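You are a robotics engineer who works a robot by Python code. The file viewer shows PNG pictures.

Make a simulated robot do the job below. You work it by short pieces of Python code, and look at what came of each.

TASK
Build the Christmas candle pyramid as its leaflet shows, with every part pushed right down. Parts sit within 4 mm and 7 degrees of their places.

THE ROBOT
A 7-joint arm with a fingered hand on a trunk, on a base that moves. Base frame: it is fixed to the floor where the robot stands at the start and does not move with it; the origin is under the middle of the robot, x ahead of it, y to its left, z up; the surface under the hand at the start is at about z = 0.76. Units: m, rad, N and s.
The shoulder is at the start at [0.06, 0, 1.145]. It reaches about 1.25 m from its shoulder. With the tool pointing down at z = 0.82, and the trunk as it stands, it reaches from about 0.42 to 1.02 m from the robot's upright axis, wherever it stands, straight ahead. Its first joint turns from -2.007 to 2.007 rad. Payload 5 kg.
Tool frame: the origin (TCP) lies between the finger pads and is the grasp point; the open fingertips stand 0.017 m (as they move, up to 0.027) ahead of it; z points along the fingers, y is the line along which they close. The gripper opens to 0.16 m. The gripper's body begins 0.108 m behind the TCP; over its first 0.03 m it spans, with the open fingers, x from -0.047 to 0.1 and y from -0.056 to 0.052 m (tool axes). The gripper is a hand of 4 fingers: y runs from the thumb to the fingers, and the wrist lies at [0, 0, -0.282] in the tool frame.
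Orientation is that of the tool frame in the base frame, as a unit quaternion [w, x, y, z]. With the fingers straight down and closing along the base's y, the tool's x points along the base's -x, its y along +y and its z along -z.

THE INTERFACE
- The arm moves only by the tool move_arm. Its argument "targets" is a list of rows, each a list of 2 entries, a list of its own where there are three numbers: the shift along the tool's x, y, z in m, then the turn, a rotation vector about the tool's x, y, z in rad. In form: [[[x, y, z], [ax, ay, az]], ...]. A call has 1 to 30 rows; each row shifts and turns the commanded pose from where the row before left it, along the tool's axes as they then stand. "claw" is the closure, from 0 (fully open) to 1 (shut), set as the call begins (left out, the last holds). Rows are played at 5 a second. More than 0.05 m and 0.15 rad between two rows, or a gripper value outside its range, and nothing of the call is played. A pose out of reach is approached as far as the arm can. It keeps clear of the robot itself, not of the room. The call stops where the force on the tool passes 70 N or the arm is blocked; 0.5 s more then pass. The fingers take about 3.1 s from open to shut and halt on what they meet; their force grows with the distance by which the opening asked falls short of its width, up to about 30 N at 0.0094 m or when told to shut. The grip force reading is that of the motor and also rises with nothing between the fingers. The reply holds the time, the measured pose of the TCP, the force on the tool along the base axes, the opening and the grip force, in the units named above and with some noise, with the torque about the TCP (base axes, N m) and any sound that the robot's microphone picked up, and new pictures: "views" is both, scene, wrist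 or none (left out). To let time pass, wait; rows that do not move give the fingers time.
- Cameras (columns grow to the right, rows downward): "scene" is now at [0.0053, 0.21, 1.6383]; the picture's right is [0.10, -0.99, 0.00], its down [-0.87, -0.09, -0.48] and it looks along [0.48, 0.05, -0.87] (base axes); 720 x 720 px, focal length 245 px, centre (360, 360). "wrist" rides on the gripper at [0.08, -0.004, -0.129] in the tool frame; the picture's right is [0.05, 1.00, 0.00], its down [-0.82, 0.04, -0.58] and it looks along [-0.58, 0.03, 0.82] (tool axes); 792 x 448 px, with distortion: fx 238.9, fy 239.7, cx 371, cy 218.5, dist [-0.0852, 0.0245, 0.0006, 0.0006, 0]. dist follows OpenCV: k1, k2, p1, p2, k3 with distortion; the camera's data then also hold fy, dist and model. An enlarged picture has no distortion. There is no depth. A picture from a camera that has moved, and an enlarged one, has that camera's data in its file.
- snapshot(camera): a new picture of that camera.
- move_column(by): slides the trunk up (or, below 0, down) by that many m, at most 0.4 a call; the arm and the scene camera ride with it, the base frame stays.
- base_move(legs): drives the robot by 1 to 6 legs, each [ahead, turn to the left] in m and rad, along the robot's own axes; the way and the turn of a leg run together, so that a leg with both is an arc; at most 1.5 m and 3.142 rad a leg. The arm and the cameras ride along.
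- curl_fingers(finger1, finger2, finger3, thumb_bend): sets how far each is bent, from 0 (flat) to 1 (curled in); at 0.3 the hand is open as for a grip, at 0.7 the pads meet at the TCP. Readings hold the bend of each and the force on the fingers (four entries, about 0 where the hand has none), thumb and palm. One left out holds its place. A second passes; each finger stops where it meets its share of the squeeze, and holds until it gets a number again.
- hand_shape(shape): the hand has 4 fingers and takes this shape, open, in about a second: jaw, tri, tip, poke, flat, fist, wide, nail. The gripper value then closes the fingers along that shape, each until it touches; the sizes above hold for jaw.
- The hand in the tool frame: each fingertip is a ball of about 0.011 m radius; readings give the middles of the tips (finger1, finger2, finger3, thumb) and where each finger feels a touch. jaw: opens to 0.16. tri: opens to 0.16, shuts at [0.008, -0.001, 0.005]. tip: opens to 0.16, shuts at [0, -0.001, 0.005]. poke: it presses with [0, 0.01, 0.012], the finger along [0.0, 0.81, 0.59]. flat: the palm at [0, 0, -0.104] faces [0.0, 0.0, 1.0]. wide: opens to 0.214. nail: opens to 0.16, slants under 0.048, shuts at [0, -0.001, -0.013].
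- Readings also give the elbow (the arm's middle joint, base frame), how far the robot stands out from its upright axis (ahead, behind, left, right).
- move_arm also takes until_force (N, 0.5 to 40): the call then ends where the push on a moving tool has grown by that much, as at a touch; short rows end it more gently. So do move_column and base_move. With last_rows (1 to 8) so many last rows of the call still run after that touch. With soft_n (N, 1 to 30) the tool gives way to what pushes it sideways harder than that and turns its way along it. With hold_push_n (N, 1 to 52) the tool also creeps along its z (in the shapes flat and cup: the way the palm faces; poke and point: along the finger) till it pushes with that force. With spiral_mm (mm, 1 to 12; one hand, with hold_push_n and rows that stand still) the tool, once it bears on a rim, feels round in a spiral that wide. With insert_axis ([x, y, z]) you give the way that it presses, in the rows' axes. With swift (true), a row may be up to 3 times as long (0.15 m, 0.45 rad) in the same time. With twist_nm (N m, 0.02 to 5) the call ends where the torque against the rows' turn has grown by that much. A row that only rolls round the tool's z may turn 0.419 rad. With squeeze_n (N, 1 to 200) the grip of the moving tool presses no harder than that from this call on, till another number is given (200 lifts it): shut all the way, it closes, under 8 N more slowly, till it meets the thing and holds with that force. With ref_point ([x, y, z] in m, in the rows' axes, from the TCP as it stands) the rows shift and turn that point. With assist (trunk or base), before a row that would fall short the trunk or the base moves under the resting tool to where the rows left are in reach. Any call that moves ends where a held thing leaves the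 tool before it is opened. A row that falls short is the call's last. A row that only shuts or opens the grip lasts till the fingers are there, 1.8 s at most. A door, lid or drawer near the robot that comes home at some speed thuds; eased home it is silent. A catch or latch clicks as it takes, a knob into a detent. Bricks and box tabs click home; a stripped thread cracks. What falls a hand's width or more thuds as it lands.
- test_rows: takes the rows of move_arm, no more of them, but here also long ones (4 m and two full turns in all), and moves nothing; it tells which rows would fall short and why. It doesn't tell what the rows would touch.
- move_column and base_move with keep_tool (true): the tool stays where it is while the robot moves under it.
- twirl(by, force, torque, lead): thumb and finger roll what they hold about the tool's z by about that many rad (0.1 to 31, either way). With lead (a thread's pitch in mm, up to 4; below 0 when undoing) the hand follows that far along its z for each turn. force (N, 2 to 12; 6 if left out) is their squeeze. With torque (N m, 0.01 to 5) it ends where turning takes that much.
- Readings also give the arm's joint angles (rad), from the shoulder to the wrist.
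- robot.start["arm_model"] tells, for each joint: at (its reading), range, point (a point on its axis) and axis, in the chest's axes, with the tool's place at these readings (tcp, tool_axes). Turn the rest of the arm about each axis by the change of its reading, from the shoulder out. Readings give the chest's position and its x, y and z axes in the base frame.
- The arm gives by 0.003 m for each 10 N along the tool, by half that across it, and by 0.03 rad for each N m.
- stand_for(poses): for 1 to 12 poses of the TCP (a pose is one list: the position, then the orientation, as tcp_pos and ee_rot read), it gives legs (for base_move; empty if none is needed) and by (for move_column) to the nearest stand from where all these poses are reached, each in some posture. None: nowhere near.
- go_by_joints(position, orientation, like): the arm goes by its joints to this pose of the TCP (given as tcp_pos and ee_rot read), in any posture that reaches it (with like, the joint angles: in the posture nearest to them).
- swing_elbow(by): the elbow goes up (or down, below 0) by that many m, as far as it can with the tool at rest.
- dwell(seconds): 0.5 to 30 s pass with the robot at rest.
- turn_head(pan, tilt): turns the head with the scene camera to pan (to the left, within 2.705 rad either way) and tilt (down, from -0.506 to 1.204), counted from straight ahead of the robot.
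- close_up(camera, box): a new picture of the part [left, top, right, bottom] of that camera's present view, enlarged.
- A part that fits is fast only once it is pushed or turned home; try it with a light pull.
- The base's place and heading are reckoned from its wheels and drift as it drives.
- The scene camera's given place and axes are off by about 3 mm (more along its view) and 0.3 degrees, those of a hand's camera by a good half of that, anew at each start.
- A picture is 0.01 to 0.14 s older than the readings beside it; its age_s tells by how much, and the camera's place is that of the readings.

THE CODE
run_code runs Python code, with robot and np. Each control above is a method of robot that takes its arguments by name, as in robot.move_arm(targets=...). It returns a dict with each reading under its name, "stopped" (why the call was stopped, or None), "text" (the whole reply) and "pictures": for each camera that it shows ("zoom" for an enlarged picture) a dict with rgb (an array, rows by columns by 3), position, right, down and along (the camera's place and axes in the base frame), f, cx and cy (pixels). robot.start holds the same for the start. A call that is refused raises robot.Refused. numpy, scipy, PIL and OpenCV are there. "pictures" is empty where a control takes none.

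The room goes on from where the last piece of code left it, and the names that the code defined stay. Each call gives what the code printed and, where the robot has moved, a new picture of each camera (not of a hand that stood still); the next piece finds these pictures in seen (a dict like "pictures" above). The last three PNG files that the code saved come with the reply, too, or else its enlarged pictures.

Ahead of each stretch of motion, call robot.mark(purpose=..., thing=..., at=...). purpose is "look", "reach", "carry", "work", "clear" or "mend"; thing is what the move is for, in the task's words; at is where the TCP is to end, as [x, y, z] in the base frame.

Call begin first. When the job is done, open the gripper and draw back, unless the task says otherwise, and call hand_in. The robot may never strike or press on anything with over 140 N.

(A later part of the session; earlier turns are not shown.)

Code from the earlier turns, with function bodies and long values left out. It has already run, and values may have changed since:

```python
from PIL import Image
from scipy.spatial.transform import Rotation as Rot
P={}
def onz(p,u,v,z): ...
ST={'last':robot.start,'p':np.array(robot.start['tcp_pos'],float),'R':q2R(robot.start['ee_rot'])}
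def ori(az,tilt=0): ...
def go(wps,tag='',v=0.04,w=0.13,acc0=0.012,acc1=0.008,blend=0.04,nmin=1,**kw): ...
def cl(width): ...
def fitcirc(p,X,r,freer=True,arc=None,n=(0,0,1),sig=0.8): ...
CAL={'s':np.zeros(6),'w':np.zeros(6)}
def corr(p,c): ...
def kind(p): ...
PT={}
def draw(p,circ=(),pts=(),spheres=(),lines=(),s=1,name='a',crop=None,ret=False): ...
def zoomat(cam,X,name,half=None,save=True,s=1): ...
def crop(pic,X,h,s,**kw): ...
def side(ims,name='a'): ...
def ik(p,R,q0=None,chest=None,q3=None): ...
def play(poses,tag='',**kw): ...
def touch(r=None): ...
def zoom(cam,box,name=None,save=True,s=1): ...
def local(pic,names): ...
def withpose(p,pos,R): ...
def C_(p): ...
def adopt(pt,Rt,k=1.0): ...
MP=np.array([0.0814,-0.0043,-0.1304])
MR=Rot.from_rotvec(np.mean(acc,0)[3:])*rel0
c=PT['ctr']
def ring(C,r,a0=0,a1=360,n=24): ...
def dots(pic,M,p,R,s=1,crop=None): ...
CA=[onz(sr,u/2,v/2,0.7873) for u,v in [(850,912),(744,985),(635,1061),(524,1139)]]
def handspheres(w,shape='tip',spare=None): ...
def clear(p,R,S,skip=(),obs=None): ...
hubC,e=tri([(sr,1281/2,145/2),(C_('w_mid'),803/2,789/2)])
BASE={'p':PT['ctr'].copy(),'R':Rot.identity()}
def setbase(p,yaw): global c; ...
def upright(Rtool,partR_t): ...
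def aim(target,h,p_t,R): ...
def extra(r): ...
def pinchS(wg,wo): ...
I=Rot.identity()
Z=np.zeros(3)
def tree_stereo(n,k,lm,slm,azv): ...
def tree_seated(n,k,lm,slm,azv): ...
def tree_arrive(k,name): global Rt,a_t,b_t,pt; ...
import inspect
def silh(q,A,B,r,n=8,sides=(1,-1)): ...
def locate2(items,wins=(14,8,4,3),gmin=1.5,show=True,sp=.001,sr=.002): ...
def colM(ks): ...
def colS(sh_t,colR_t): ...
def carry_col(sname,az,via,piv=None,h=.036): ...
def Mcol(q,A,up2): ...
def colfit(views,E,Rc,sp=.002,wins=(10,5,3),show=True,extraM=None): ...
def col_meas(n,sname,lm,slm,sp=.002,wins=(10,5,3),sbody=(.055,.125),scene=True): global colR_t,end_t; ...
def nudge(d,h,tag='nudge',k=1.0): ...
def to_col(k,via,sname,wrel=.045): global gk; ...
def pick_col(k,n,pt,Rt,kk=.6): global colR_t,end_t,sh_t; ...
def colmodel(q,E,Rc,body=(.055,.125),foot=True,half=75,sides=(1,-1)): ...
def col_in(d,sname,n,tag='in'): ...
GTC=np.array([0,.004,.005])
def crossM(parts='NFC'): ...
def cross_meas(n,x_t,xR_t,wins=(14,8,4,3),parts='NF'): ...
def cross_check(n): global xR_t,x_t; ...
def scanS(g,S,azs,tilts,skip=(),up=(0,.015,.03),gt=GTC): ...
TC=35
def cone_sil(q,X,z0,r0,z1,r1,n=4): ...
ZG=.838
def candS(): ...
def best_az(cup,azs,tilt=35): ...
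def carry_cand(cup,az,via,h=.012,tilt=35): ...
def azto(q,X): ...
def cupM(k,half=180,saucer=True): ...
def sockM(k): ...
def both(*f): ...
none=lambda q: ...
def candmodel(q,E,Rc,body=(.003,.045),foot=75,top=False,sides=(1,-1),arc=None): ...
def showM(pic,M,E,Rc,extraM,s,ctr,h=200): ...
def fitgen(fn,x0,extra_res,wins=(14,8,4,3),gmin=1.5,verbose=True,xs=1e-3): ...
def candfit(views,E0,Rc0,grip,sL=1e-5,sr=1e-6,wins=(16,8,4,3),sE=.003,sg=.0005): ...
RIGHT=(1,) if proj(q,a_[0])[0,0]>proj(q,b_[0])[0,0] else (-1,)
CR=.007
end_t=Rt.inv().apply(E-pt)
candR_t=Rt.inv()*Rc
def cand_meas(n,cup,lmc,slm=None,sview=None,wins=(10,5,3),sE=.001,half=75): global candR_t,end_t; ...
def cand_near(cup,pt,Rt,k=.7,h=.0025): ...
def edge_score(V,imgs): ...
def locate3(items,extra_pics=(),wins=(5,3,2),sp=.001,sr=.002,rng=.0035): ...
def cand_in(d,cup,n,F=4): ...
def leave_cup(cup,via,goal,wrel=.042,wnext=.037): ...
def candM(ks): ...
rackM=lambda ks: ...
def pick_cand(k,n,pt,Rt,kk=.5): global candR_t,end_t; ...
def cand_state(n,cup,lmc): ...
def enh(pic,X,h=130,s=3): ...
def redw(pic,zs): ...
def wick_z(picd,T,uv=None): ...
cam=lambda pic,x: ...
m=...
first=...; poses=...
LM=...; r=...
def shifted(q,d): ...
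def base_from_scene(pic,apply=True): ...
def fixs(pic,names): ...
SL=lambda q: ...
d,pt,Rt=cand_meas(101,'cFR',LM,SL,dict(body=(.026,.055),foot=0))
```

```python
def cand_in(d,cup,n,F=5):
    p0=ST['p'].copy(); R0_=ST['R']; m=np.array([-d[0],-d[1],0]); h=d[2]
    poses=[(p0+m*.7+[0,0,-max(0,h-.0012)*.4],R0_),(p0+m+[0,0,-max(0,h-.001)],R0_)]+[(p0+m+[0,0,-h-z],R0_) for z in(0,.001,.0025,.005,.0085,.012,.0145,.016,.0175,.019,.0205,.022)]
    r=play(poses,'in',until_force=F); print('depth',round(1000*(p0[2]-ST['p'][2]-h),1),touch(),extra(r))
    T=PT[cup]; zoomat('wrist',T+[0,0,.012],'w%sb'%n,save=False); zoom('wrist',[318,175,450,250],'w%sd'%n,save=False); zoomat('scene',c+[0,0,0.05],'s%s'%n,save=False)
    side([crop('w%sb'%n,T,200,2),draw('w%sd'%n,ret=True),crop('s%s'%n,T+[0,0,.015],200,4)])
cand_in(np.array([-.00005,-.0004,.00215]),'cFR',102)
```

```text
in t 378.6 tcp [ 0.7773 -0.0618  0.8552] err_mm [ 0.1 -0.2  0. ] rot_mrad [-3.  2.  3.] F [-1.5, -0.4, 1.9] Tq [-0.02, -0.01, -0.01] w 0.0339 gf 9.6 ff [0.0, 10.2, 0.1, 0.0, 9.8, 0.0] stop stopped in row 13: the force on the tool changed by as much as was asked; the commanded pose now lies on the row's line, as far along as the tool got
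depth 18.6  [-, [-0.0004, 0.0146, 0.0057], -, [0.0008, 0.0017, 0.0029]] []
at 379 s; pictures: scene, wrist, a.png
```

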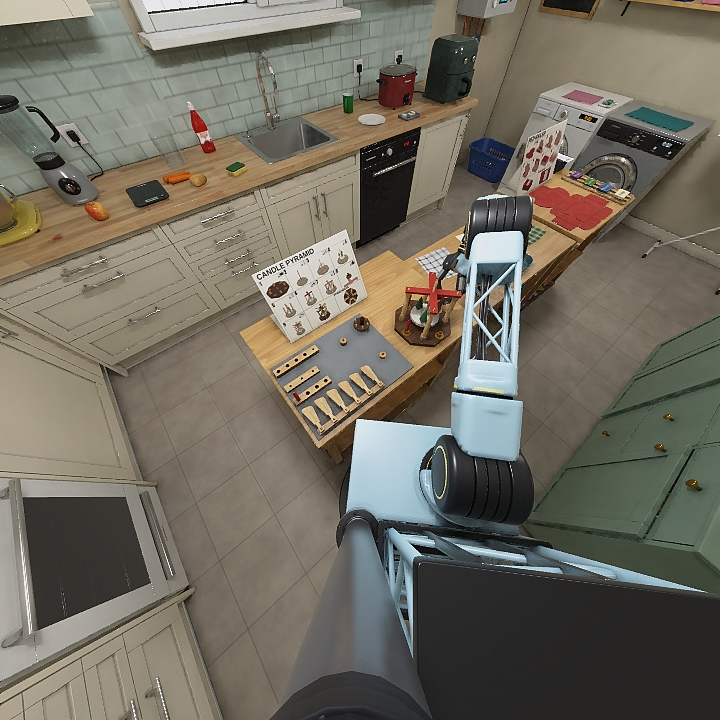

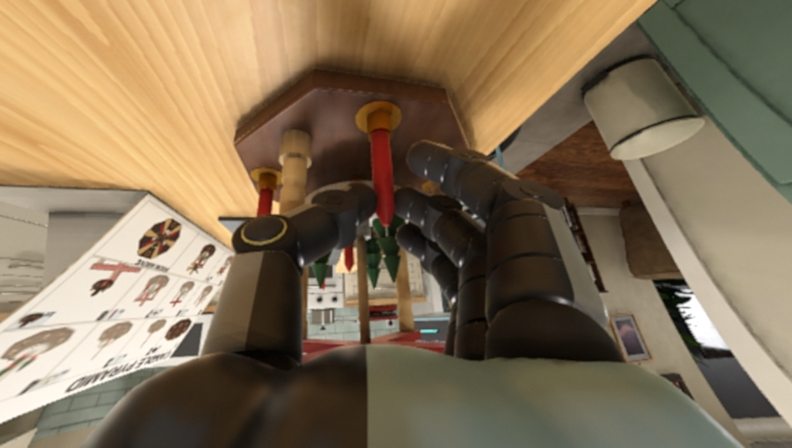

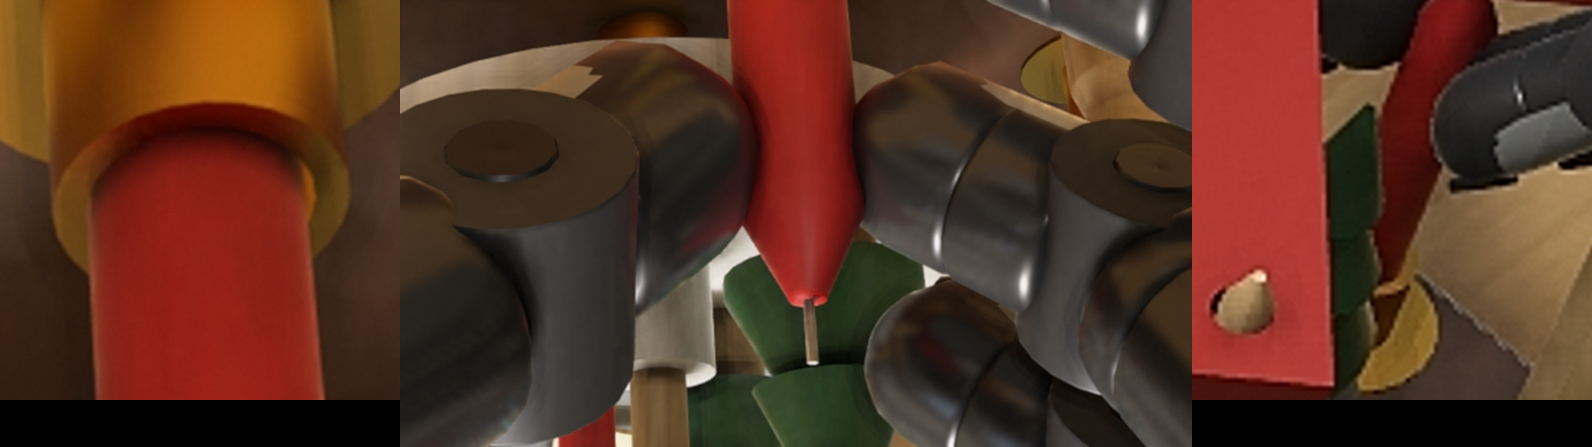

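```python
Rcd=ori(25,TC); gc=np.r_[CA[3][:2],ZG-.001]-Rcd.apply(GTC)
rel,poses,m=leave_cup('cFR',[((.735,-.185,.965),ori(-30,33)),((.57,-.13,1.0),ori(-15,31)),((.42,.16,1.0),ori(8,33)),((.30,.43,.96),ori(24,35))],[(gc+[0,0,.07],Rcd),(gc+[0,0,.035],Rcd)])
assert m>.005 and len(poses)<=30
robot.mark(purpose='clear',thing='candle',at=poses[3][0].tolist())
play(rel,'release',claw=cl(.042))
robot.mark(purpose='reach',thing='candle',at=gc.tolist())
play(poses,'to candle3',claw=cl(.038))
zoom('wrist',[240,20,560,201],'w103',save=False); zoom('wrist',[300,125,432,200],'w103b',save=False)
it_=[('w103b',candM([3])),('w103',lambda q:[ring(CA[j],.0075) for j in(2,1)]+silh(q,np.r_[CA[3][:2],.795],np.r_[CA[3][:2],.82],CR,4))]
pt,Rt=locate3(it_); side([dots(pic,fn(P[pic]),Z,I) for pic,fn in it_])
zoom('wrist',[390,90,590,203],'w103bl',save=True)
```

```text
[(5, 'pcandcFR'), (5, 'pcandcFR'), (7, 'pcandcFR'), (10, 'pcandcFR'), (11, 'pcandcFR'), (15, 'pcandcFR'), (23, 'pcandcFR'), (45, 'pcandcFR'), (49, 'pcross'), (53, 'pcross'), (42, 'pcross'), (28, 'pcross'), (32, 'pcross'), (64, 'pcross'), (76, 'pcross'), (60, 'pcross'), (60, 'shaft'), (54, 'shaft'), (79, 'shaft'), (100, 'pcross'), (129, 'pcross'), (163, 'blade5'), (152, 'blade5'), (146, 'blade5'), (139, 'blade4'), (128, 'cand3'), (95, 'cand3'), (75, 'cand3'), (57, 'cand3'), (35, 'cand3'), (21, 'cand3'), (15, 'cand3'), (11, 'cand3')] 29
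release t 380.9 tcp [ 0.7769 -0.069   0.8627] err_mm [-0.3 -0.6  2.1] rot_mrad [-4.  0.  3.] F [0.0, -0.1, -0.1] Tq [0.01, 0.03, -0.01] w 0.0436 gf 0.0 ff [0.1, 0.0, 0.1, 0.1, 0.0, 0.0] stop None
to candle3 t 387.2 tcp [0.2906 0.465  0.8784] err_mm [-0.1 -1.1  2.3] rot_mrad [-4.  4. -2.] F [0.5, 0.2, -0.2] Tq [-0.01, -0.02, -0.01] w 0.0389 gf 0.0 ff [0.0, 0.0, 0.0, 0.1, 0.0, 0.0] stop None
fit n [16, 56] med px [0.32, 0.36]
true [0.292  0.4678 0.8769] -reading [ 1.4  2.8 -1.5] -cmd [1.3 1.7 0.8] [ 0.  5. -2.]
at 387 s; pictures: scene, wrist, a.png, w103bl.png
```

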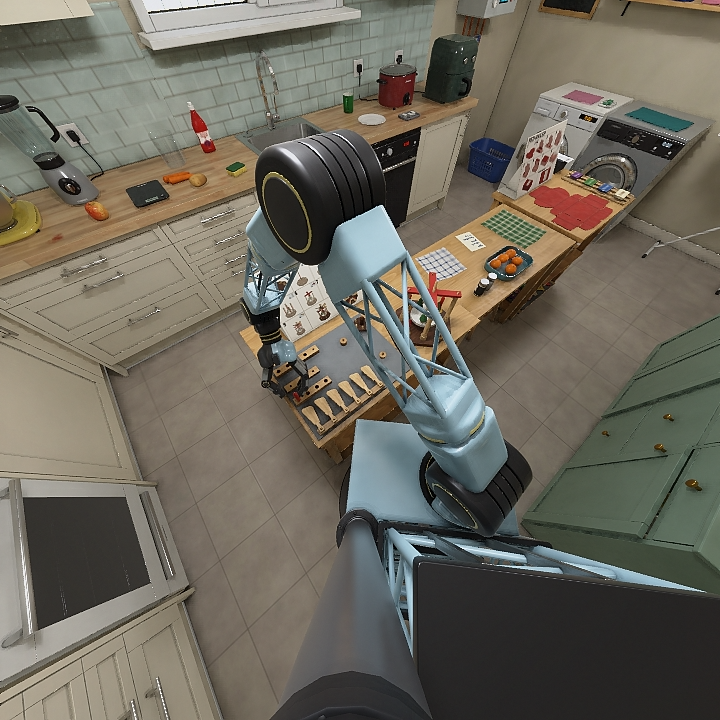

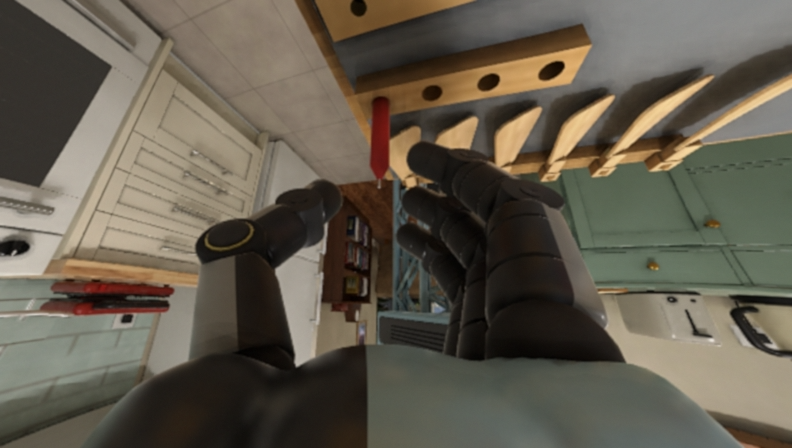

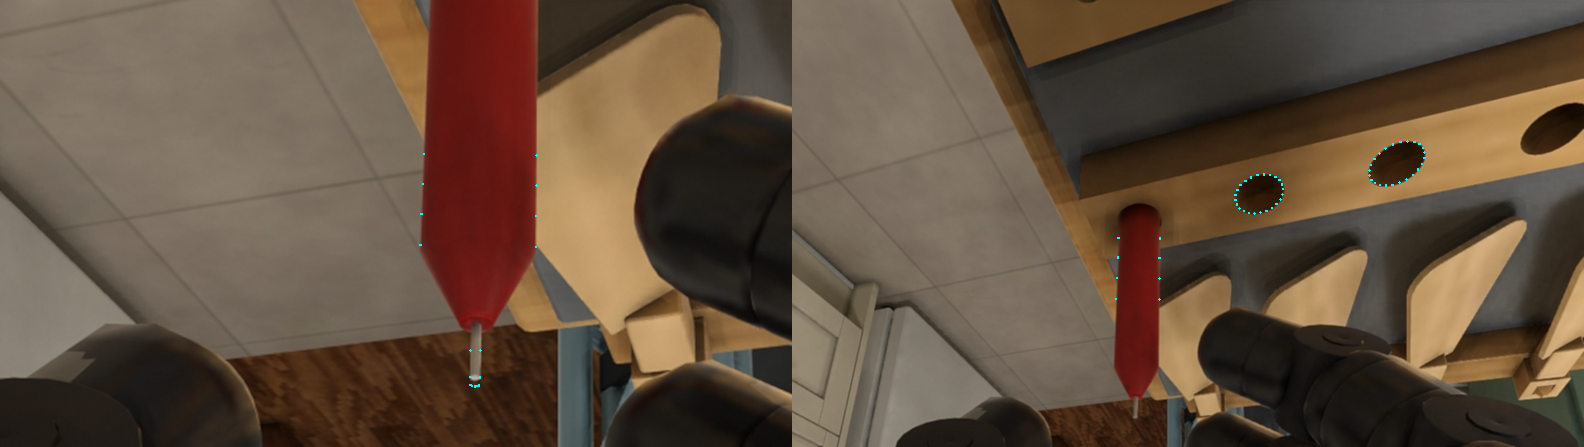

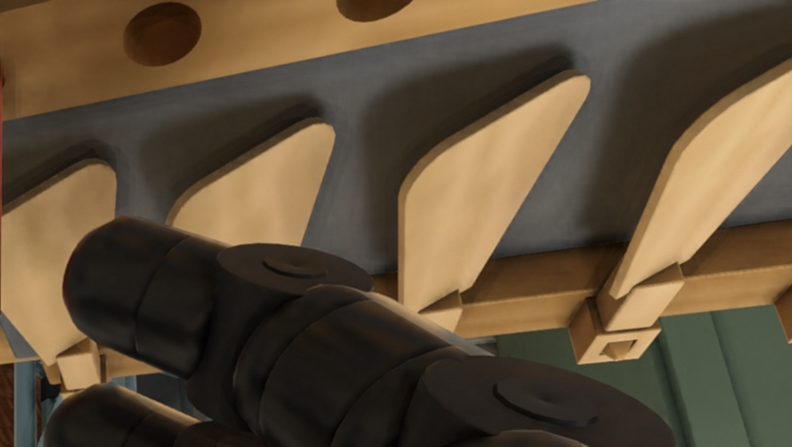

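```python
zoom('wrist',[530,70,720,177],'w103bl2',save=False)
for pic in('w103bl','w103bl2'): P[pic]=withpose(P[pic],pt+Rt.apply(MP),Rt*MR)
pick_cand(3,104,pt,Rt,.65)
az=best_az('cNR',range(-140,-100,3))
first,poses,m=carry_cand('cNR',az,[((.34,.39,.885),15),((.45,.12,.905),-35),((.52,-.07,.88),-95)])
q=None
for p_,R_ in poses[::3]+poses[-1:]:
    q,e=ik(p_,R_,q); print(np.round(p_,3),np.round(q,2),round(e,4),round(np.linalg.norm(p_+R_.apply([0,0,-.282])-[.06,0,1.145]),3))
```

```text
down t 388.9 tcp [0.2888 0.4635 0.8414] err_mm [-1.9 -2.6  0.3] rot_mrad [-3. -0. -4.] F [0.6, 0.2, 0.1] Tq [0.0, 0.03, -0.01] w 0.0389 gf 0.1 ff [0.0, 0.1, 0.0, 0.1, 0.0, 0.0] stop None
pinch t 390.2 tcp [0.2878 0.4639 0.8434] err_mm [-2.9 -2.2  2.3] rot_mrad [-2. -2. -2.] F [0.3, 0.6, 2.0] Tq [0.02, 0.03, 0.01] w 0.0339 gf 10.3 ff [0.0, 10.5, 0.1, 0.0, 10.9, 0.0] stop None
 [-, [0.002, 0.0154, 0.0045], -, [0.0011, 0.0012, 0.0035]] (array([0.0003, 0.0233, 0.0044]), array([-0.0006, -0.0096,  0.002 ]))
grip centre [ 2.7 -3.6 52.1] lean 4.2
-140:17pcolsN -134:17pcolsN -137:17pcolsN -131:16pcolsR -128:16pcolsR -125:15pcolsR -122:13pcolsR -119:11pcolsR
[(10, 'blade0'), (10, 'blade0'), (10, 'blade0'), (10, 'blade0'), (10, 'blade0'), (10, 'blade0'), (10, 'blade0'), (10, 'blade0'), (13, 'blade0'), (27, 'blade0'), (47, 'blade1'), (70, 'blade1'), (81, 'blade2'), (84, 'blade3'), (87, 'blade4'), (90, 'blade4'), (93, 'blade5'), (90, 'pcross'), (62, 'pcolsN'), (56, 'pcolsN'), (69, 'pcolsN'), (54, 'pcross'), (41, 'pcross'), (37, 'pcross'), (49, 'pcross'), (58, 'pcross'), (64, 'pcross'), (64, 'pcross'), (55, 'pcross'), (49, 'pcross'), (48, 'pcross'), (48, 'pcross'), (42, 'pcross'), (28, 'base'), (18, 'base'), (12, 'base'), (10, 'base')] 30
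[0.288 0.47  0.869] [-0.87  0.78  0.15  1.81  0.17  1.11  2.05] 0.0 0.663
[0.314 0.433 0.926] [-0.79  0.67  0.15  1.87  0.18  1.16  2.06] 0.0 0.641
[0.369 0.327 0.964] [-0.52  0.53  0.15  2.02  0.23  1.14  2.08] 0.0 0.586
[0.425 0.198 0.974] [-0.16  0.46  0.15  2.12  0.28  1.09  2.09] 0.0 0.545
[0.469 0.09  0.975] [0.15 0.45 0.15 2.15 0.35 1.06 2.15] 0.0 0.535
[0.499 0.01  0.964] [0.39 0.46 0.15 2.16 0.47 0.98 2.24] 0.0 0.528
[ 0.528 -0.06   0.953] [0.56 0.47 0.15 2.18 0.62 0.88 2.34] 0.0 0.522
[ 0.563 -0.095  0.934] [0.63 0.49 0.15 2.22 0.88 0.71 2.42] 0.0 0.504
[ 0.588 -0.106  0.92 ] [0.62 0.48 0.15 2.29 1.21 0.55 2.41] 0.0 0.476
[ 0.628 -0.081  0.893] [0.53 0.56 0.15 2.23 1.33 0.49 2.37] 0.0 0.499
[ 0.637 -0.073  0.885] [0.51 0.58 0.15 2.22 1.37 0.48 2.36] 0.0 0.504
at 390 s; pictures: scene, wrist, a.png
```

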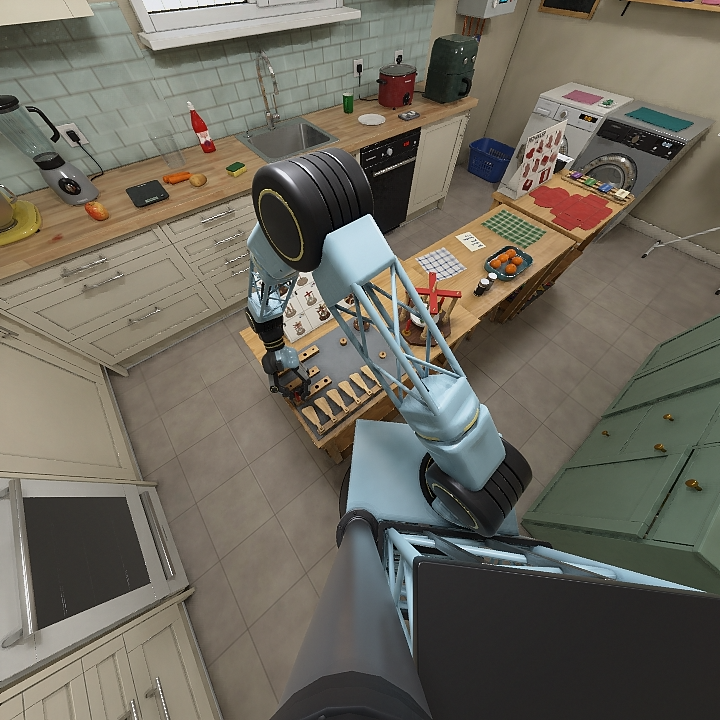

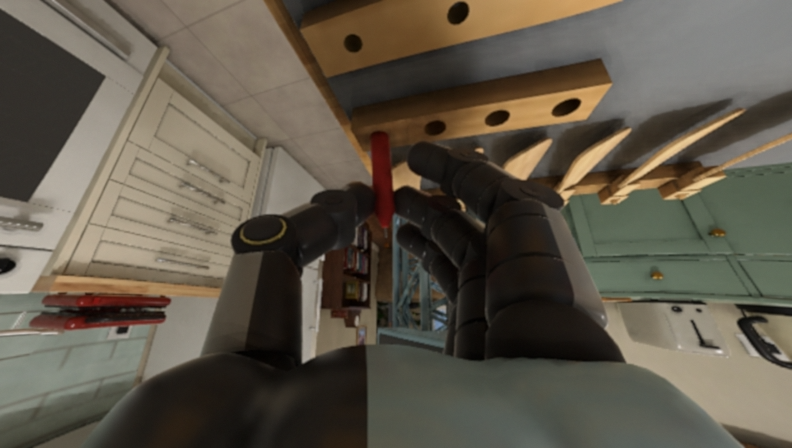

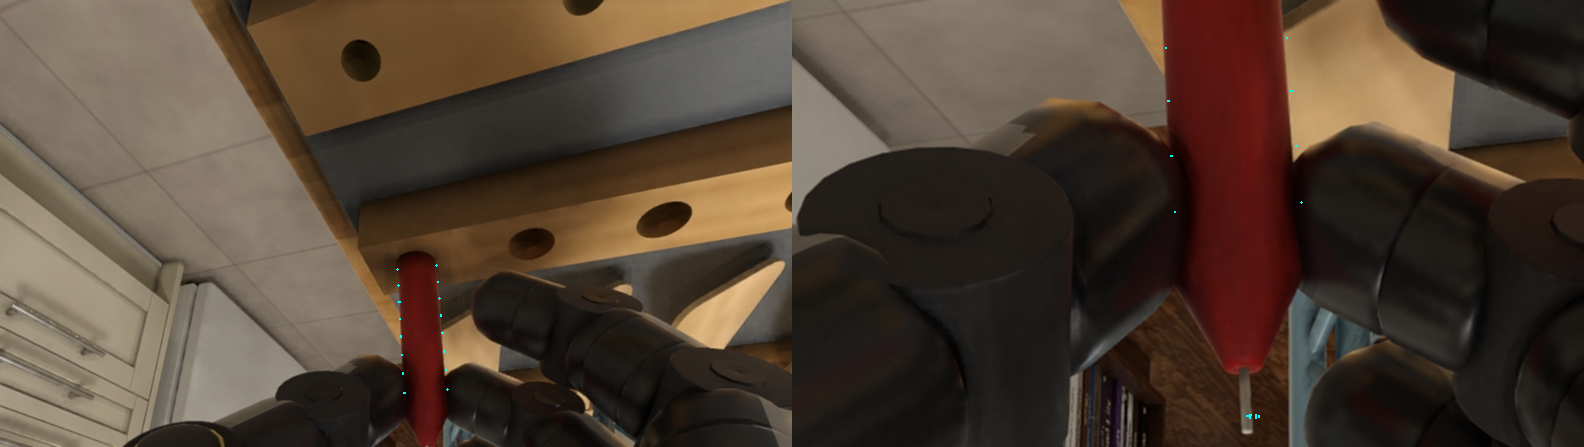

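```python
first,poses,m=carry_cand('cNR',-131,[((.34,.39,.885),15),((.45,.12,.905),-35),((.52,-.07,.88),-92)])
assert len(poses)<=30 and m>.007
robot.mark(purpose='carry',thing='candle',at=(poses[-1][0]-[0,0,.029]).tolist())
r=play(first,'lift',until_force=4)
if not r['stopped'] and r['finger forces'][1]>7:
    r=play(poses,'carry'); print(touch(),r['joint angles'])
    LM=both(cupM('cFR',60),sockM('sN'),sockM('sR')); SL=both(cupM('cNR',75),cupM('cNL',70),sockM('sN'))
    d,pt,Rt=cand_meas(105,'cNR',LM,wins=(30,14,6,3),sE=.003,half=110)
```

```text
[(10, 'blade0'), (10, 'blade0'), (10, 'blade0'), (10, 'blade0'), (10, 'blade0'), (10, 'blade0'), (10, 'blade0'), (10, 'blade0'), (13, 'blade0'), (27, 'blade0'), (46, 'blade1'), (70, 'blade1'), (80, 'blade2'), (84, 'blade3'), (87, 'blade4'), (90, 'blade4'), (93, 'blade5'), (92, 'pcross'), (62, 'pcolsN'), (56, 'pcolsN'), (68, 'pcolsN'), (52, 'pcross'), (39, 'pcross'), (38, 'pcross'), (50, 'pcross'), (59, 'pcross'), (66, 'pcross'), (61, 'pcross'), (53, 'pcross'), (49, 'pcross'), (49, 'pcross'), (44, 'pcolsN'), (28, 'base'), (18, 'base'), (12, 'base'), (10, 'base')] 29
lift t 392.1 tcp [0.285  0.4696 0.8635] err_mm [-2.7 -0.5  0.8] rot_mrad [ 2. -1.  1.] F [-0.2, 0.3, -0.6] Tq [-0.01, 0.0, 0.0] w 0.0329 gf 10.2 ff [0.1, 10.0, 0.0, 0.0, 9.9, 0.1] stop None
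carry t 398.3 tcp [ 0.6354 -0.0731  0.887 ] err_mm [-2.2 -1.2  1.7] rot_mrad [-5. -4.  5.] F [0.2, 0.2, 0.2] Tq [0.04, 0.0, -0.01] w 0.0329 gf 9.9 ff [0.0, 9.8, 0.0, 0.0, 9.9, 0.0] stop None
 [-, [0.0005, 0.0159, 0.005], -, [0.0009, 0.002, 0.0041]] [0.094, 0.625, -0.354, 2.166, 1.37, 0.801, 2.29]
fit n [53, 105] med px [0.48, 0.25]
true [ 0.6374 -0.0738  0.8866] -reading [ 2.  -0.7 -0.4] -cmd [-0.2 -1.9  1.3] [-5. -4.  4.]
fit n [28, 24] med px [0.4, 0.34]
L 0.0945 r 0.00698 grip off axis [ 0.5 -0.9 70.3]
end vs model [ 1.6 -0.3  0.4] END-CUP [ 1.7 -2.6 13.7] up [-0.0308  0.0396  0.9987]
at 398 s; pictures: scene, wrist, a.png
```

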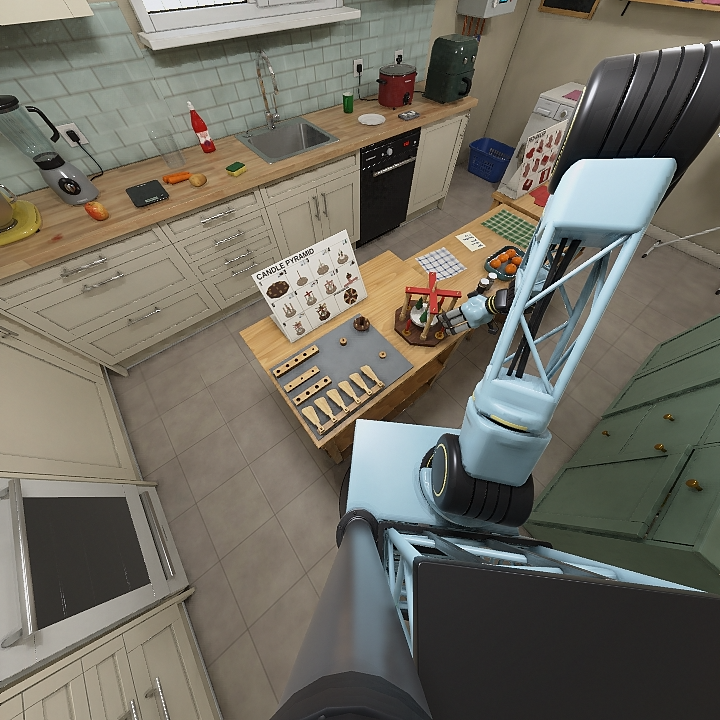

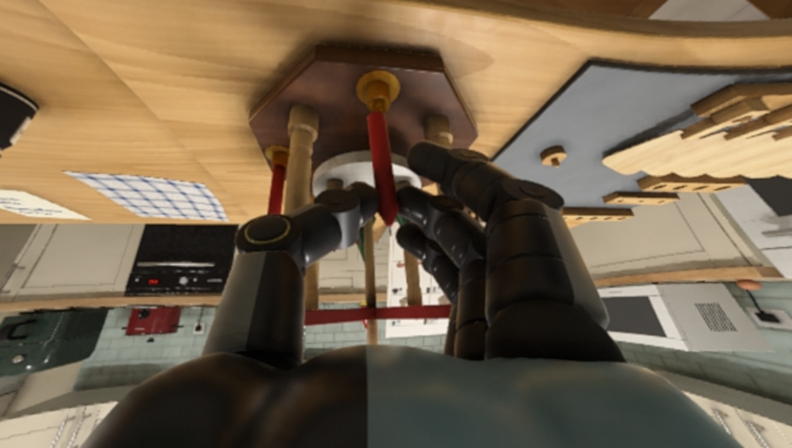

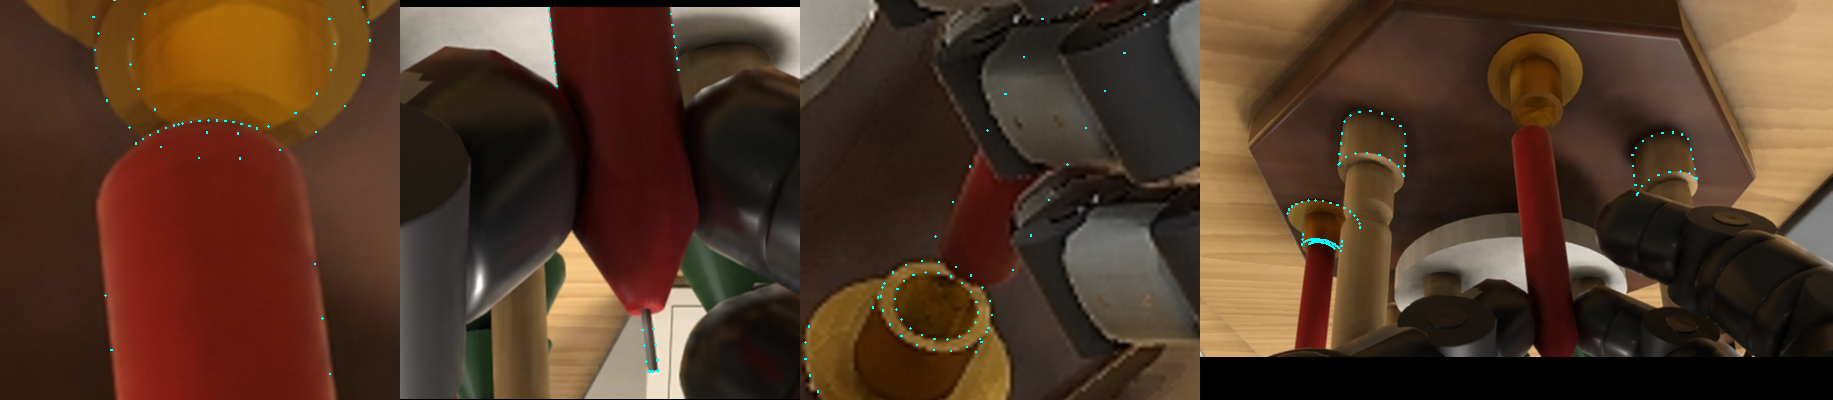

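```python
LEFTS=tuple(-s_ for s_ in RIGHT)
d,pt,Rt=cand_meas(105,'cNR',LM,SL,dict(body=(.004,.026),sides=LEFTS,arc=(-20,60)),wins=(20,10,5,3),sE=.003,half=110)
Image.open('a.png').save('b.png')
adopt(pt,Rt,.6); Rn=upright(ST['R'],candR_t); S=np.vstack([handspheres(.034,'jaw'),pinchS(.014,.038)])
print([(round(a*1000),b) for a,b in [clear(aim(PT['cNR'],h,end_t,Rn),Rn,S) for h in(.003,-.018)]])
go([(aim(PT['cNR'],.003,end_t,Rn),Rn)],'near',v=0.005,w=.04,acc0=.003,acc1=.002)
d,pt,Rt=cand_meas(106,'cNR',LM,SL,dict(body=(.010,.026),sides=LEFTS,foot=0))
```

```text
fit n [53, 103] med px [0.45, 0.26]
true [ 0.6374 -0.0738  0.8866] -reading [ 2.  -0.7 -0.4] -cmd [-0.2 -1.9  1.3] [-5. -4.  4.]
[-0.4  0.1]
fit n [28, 24, 26] med px [0.35, 0.28, 0.4]
L 0.0941 r 0.00698 grip off axis [ 1.  -0.2 69.6]
end vs model [-0.4 -0.5  0.6] END-CUP [ 1.3 -3.1 14.3] up [-0.0329  0.0358  0.9988]
[(15, 'pcolsR'), (15, 'pcolsR')]
near t 399.8 tcp [ 0.6391 -0.0727  0.8764] err_mm [0.6 0.6 1.6] rot_mrad [-0. -4.  2.] F [0.1, 0.0, -0.5] Tq [0.02, 0.01, -0.01] w 0.0329 gf 9.8 ff [0.0, 9.8, 0.1, 0.0, 9.9, 0.0] stop None
fit n [52, 105] med px [0.39, 0.26]
true [ 0.6386 -0.0743  0.8764] -reading [-0.5 -1.6  0. ] -cmd [ 0.1 -1.   1.6] [-1. -5.  1.]
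[-0.2  0.2]
fit n [32, 24, 10] med px [0.24, 0.41, 0.25]
L 0.0942 r 0.00699 grip off axis [ 1.  -0.3 69.9]
end vs model [ 0.   0.1 -0.1] END-CUP [ 0.4 -1.   4.4] up [-0.0048  0.0008  1.    ]
at 400 s; pictures: scene, wrist, b.png, a.png
```

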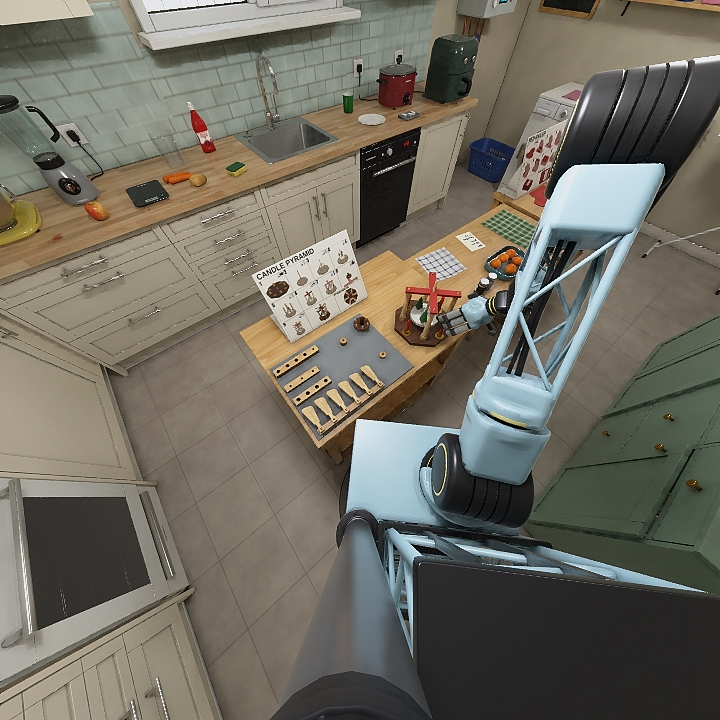

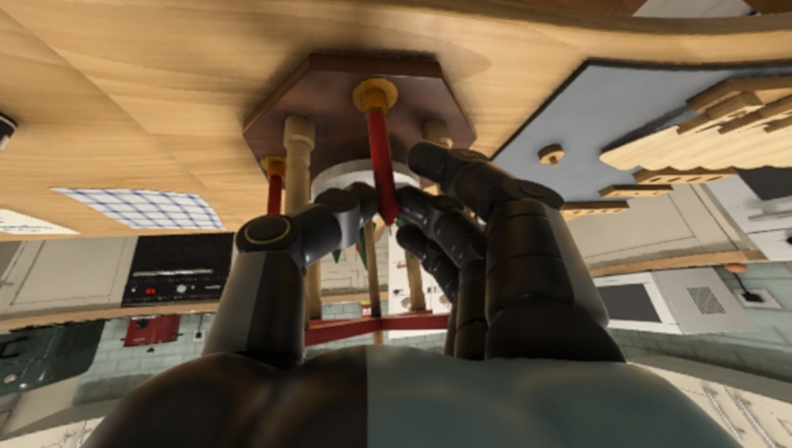

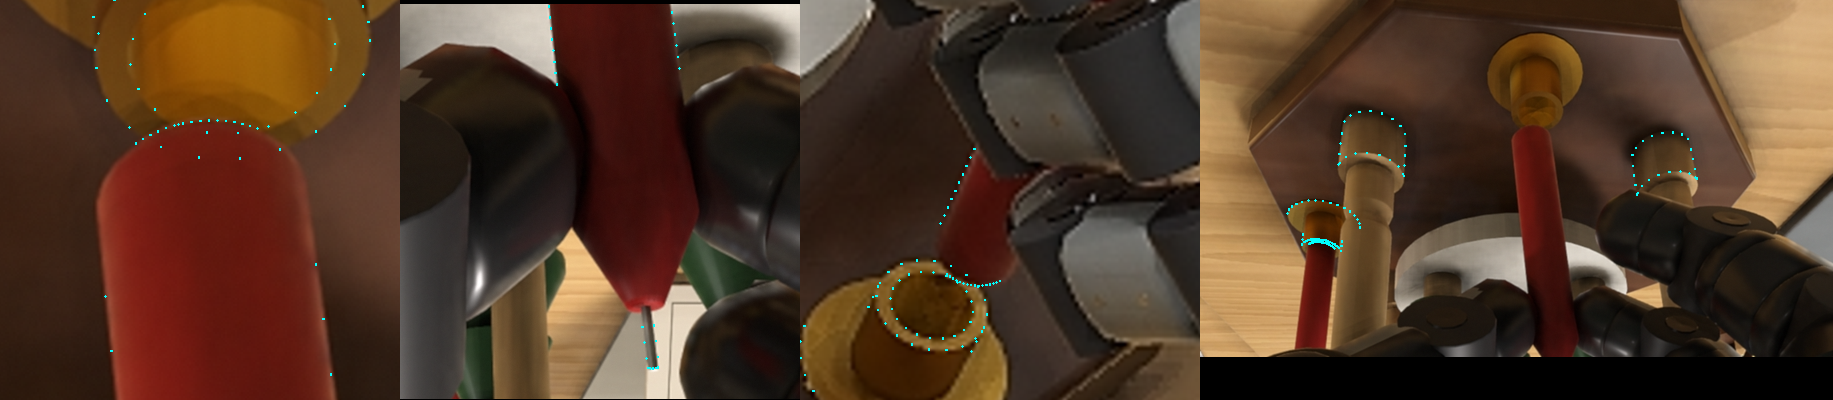

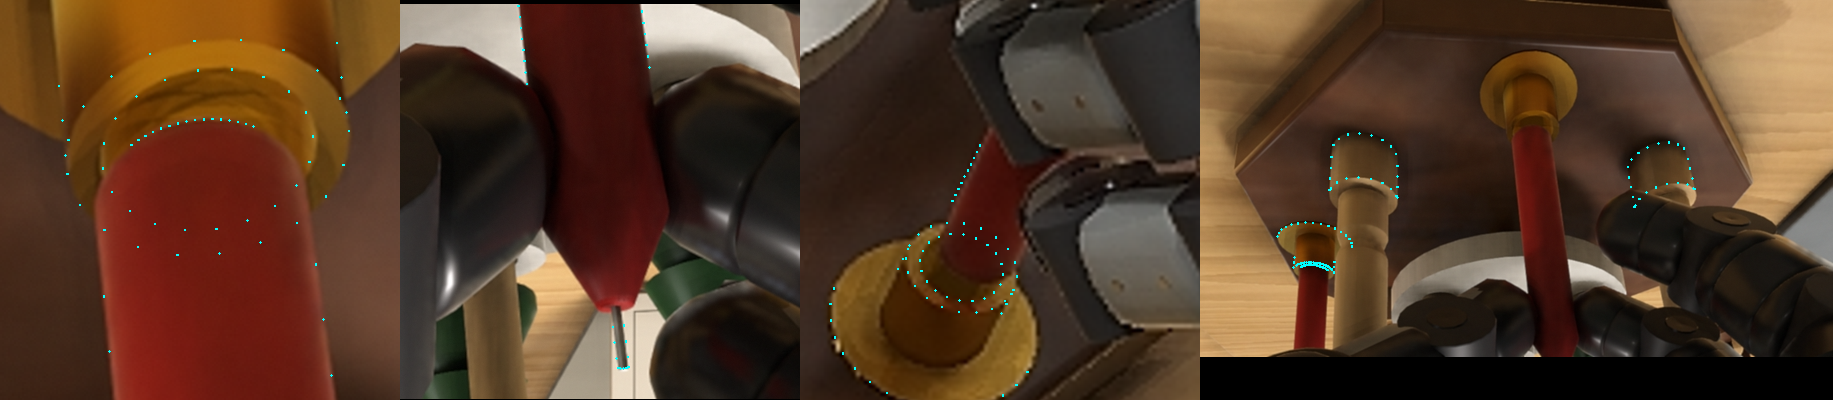

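```python
cand_in(d+[-.0001,-.00015,0],'cNR',107)
zoomat('scene',hubC if len(hubC)==3 else np.r_[hubC,.8],'s107h',half=20,s=1.4)
```

```text
in t 403.1 tcp [ 0.6381 -0.0719  0.8553] err_mm [-0.1  0.3  0. ] rot_mrad [-0. -4.  2.] F [-0.1, -0.1, 1.9] Tq [0.02, 0.01, 0.02] w 0.0328 gf 10.6 ff [0.0, 10.3, 0.0, 0.0, 10.7, 0.0] stop stopped in row 14: the force on the tool changed by as much as was asked; the commanded pose now lies on the row's line, as far along as the tool got
depth 15.1  [-, [0.0009, 0.0159, 0.0053], -, [0.0009, 0.0026, 0.0034]] []
at 403 s; pictures: scene, wrist, a.png, s107h.png
```

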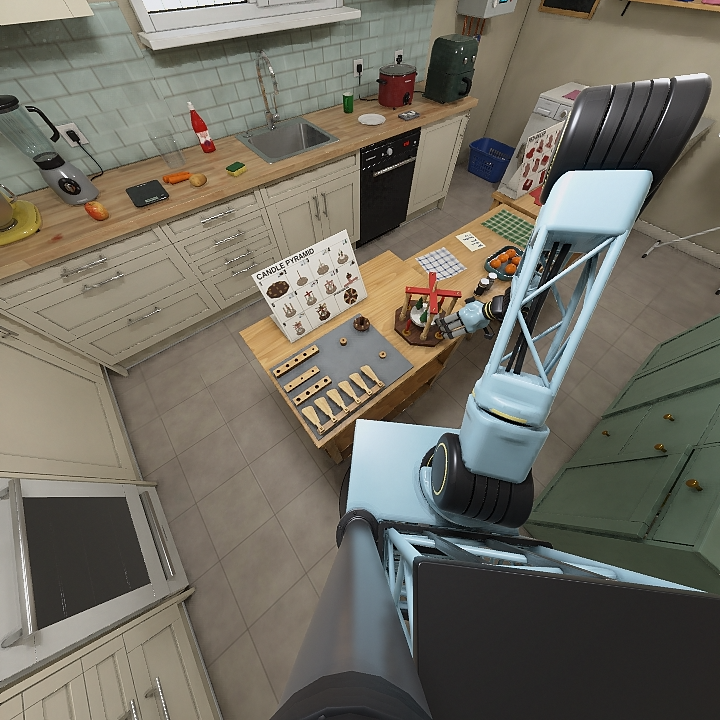

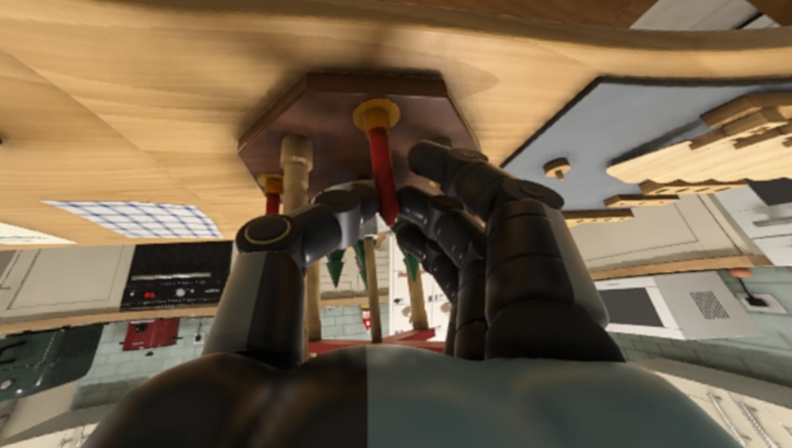

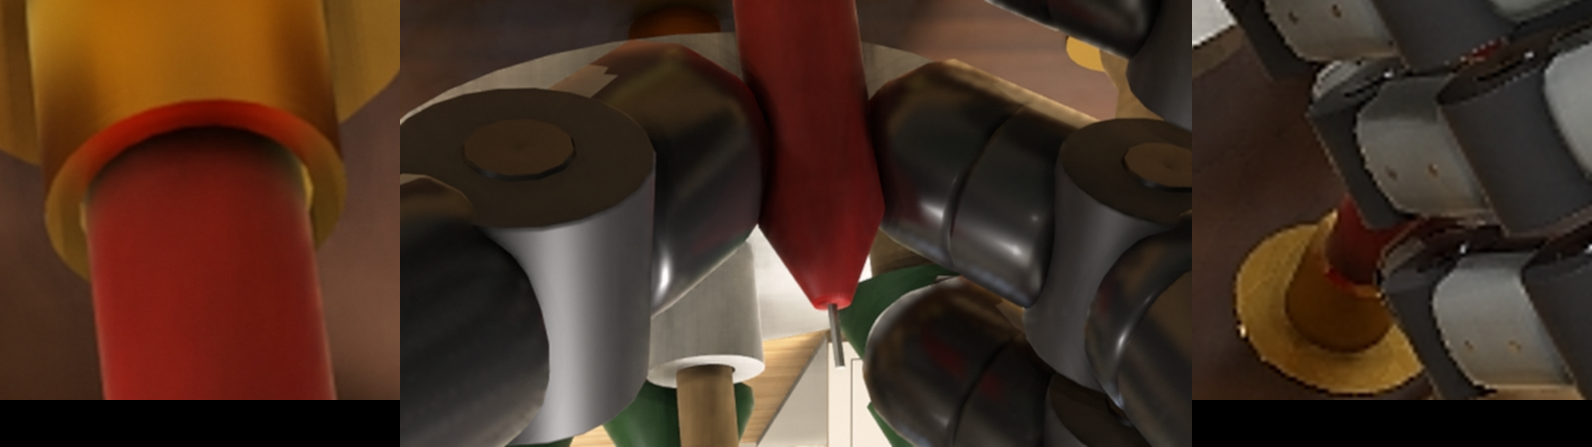

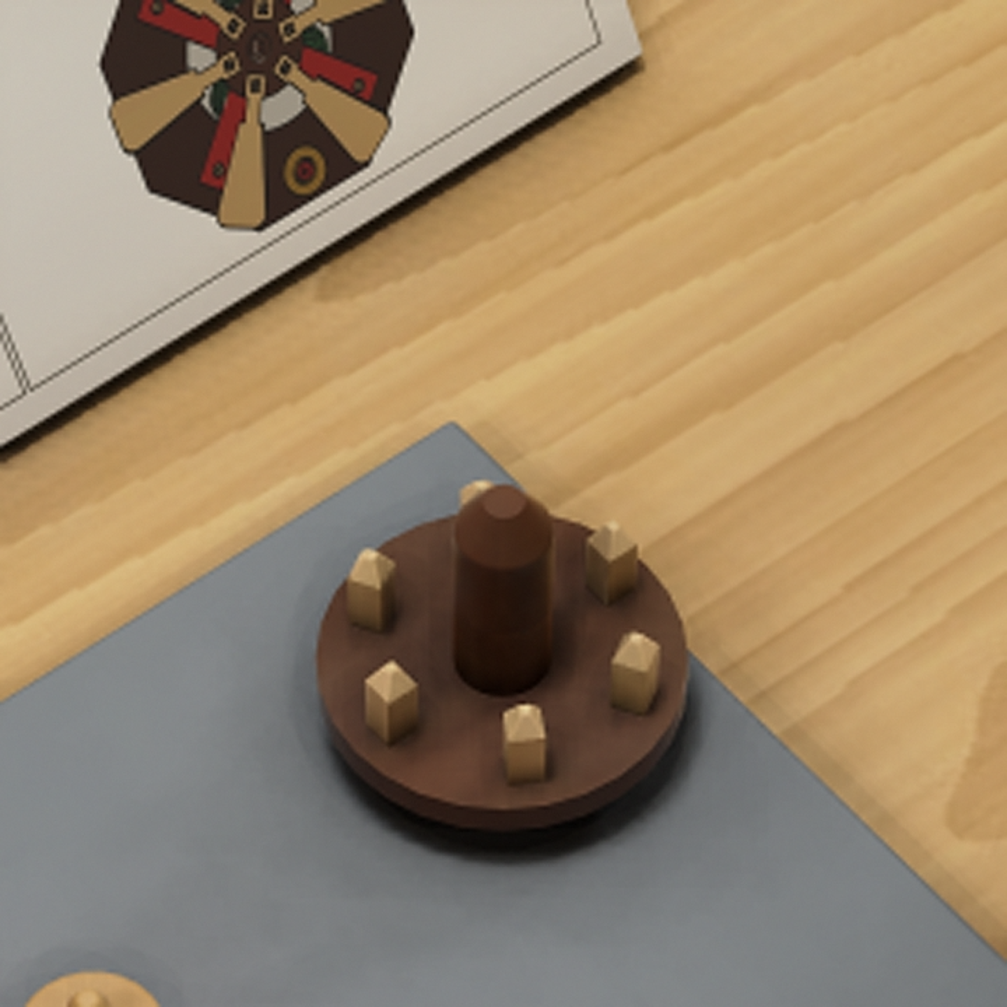

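```python
d2,pt,Rt=cand_state(108,'cNR',LM); print(wick_z('w108d',PT['cNR'],(440,364)))
q=C_('s107h'); print(hubC)
for name,uv in dict(top=(505,503),pegS=(524,706),pegSW=(391,662),pegW=(371,550),pegE=(637,633),pegNE=(613,523)).items():
    print(name,[np.round(onz(q,uv[0]/1.4,uv[1]/1.4,z),4) for z in((.8318,) if name=='top' else (.808,))])
print([k for k in P if 'hub' in k.lower() or k.startswith('h')],list(P.keys())[:60])
```

```text
fit n [30, 94] med px [0.21, 0.25]
true [ 0.6386 -0.0728  0.8545] -reading [ 0.5 -0.9 -0.8] -cmd [ 0.4 -0.6 -0.8] [-0. -5.  1.]
fit n [20, 23] med px [0.16, 0.28]
L 0.0945 r 0.00702 grip off axis [ 0.8 -0.4 70. ]
model END-CUP [  0.5   0.6 -17.5] fit [  0.1  -0.3 -17.6] up [-0.0036  0.014   0.9999]
((440, 364), array([-0.0006,  0.0004,  0.8761]))
[0.6575 0.2673 0.8318]
top [array([0.6575, 0.267 , 0.8318])]
pegS [array([0.6293, 0.2605, 0.808 ])]
pegSW [array([0.6369, 0.2863, 0.808 ])]
pegW [array([0.6628, 0.293 , 0.808 ])]
pegE [array([0.6484, 0.241 , 0.808 ])]
pegNE [array([0.674 , 0.2478, 0.808 ])]
[] ['s_base', 'w_base', 'w_mid', 's_rack', 'w_rack', 's_blade', 's_leaf', 'w_leaf', 's_leaf2', 'a', 'w2_rack', 'w2_base', 'w3', 'w3b', 'w3c', 'w3d', 's4', 'w4', 'w4b', 'w4c', 'w4d', 's5', 'w5', 's7', 's8', 'f1', 'f2', 's9', 's10', 'f3', 'f4a', 'f4b', 'f4c', 'f4d', 'f5c', 'f5d', 'f6c', 'f6d', 'w7a', 'w7b', 'w7c', 'w7d', 's11', 'w11', 'w11b', 'w11c', 'w11d', 'w11e', 's11e', 's12', 'w12', 's13', 'w13', 'w13b', 'w13c', 's14', 'w14', 's15', 'w15', 's16']
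at 403 s; pictures: a.png
```

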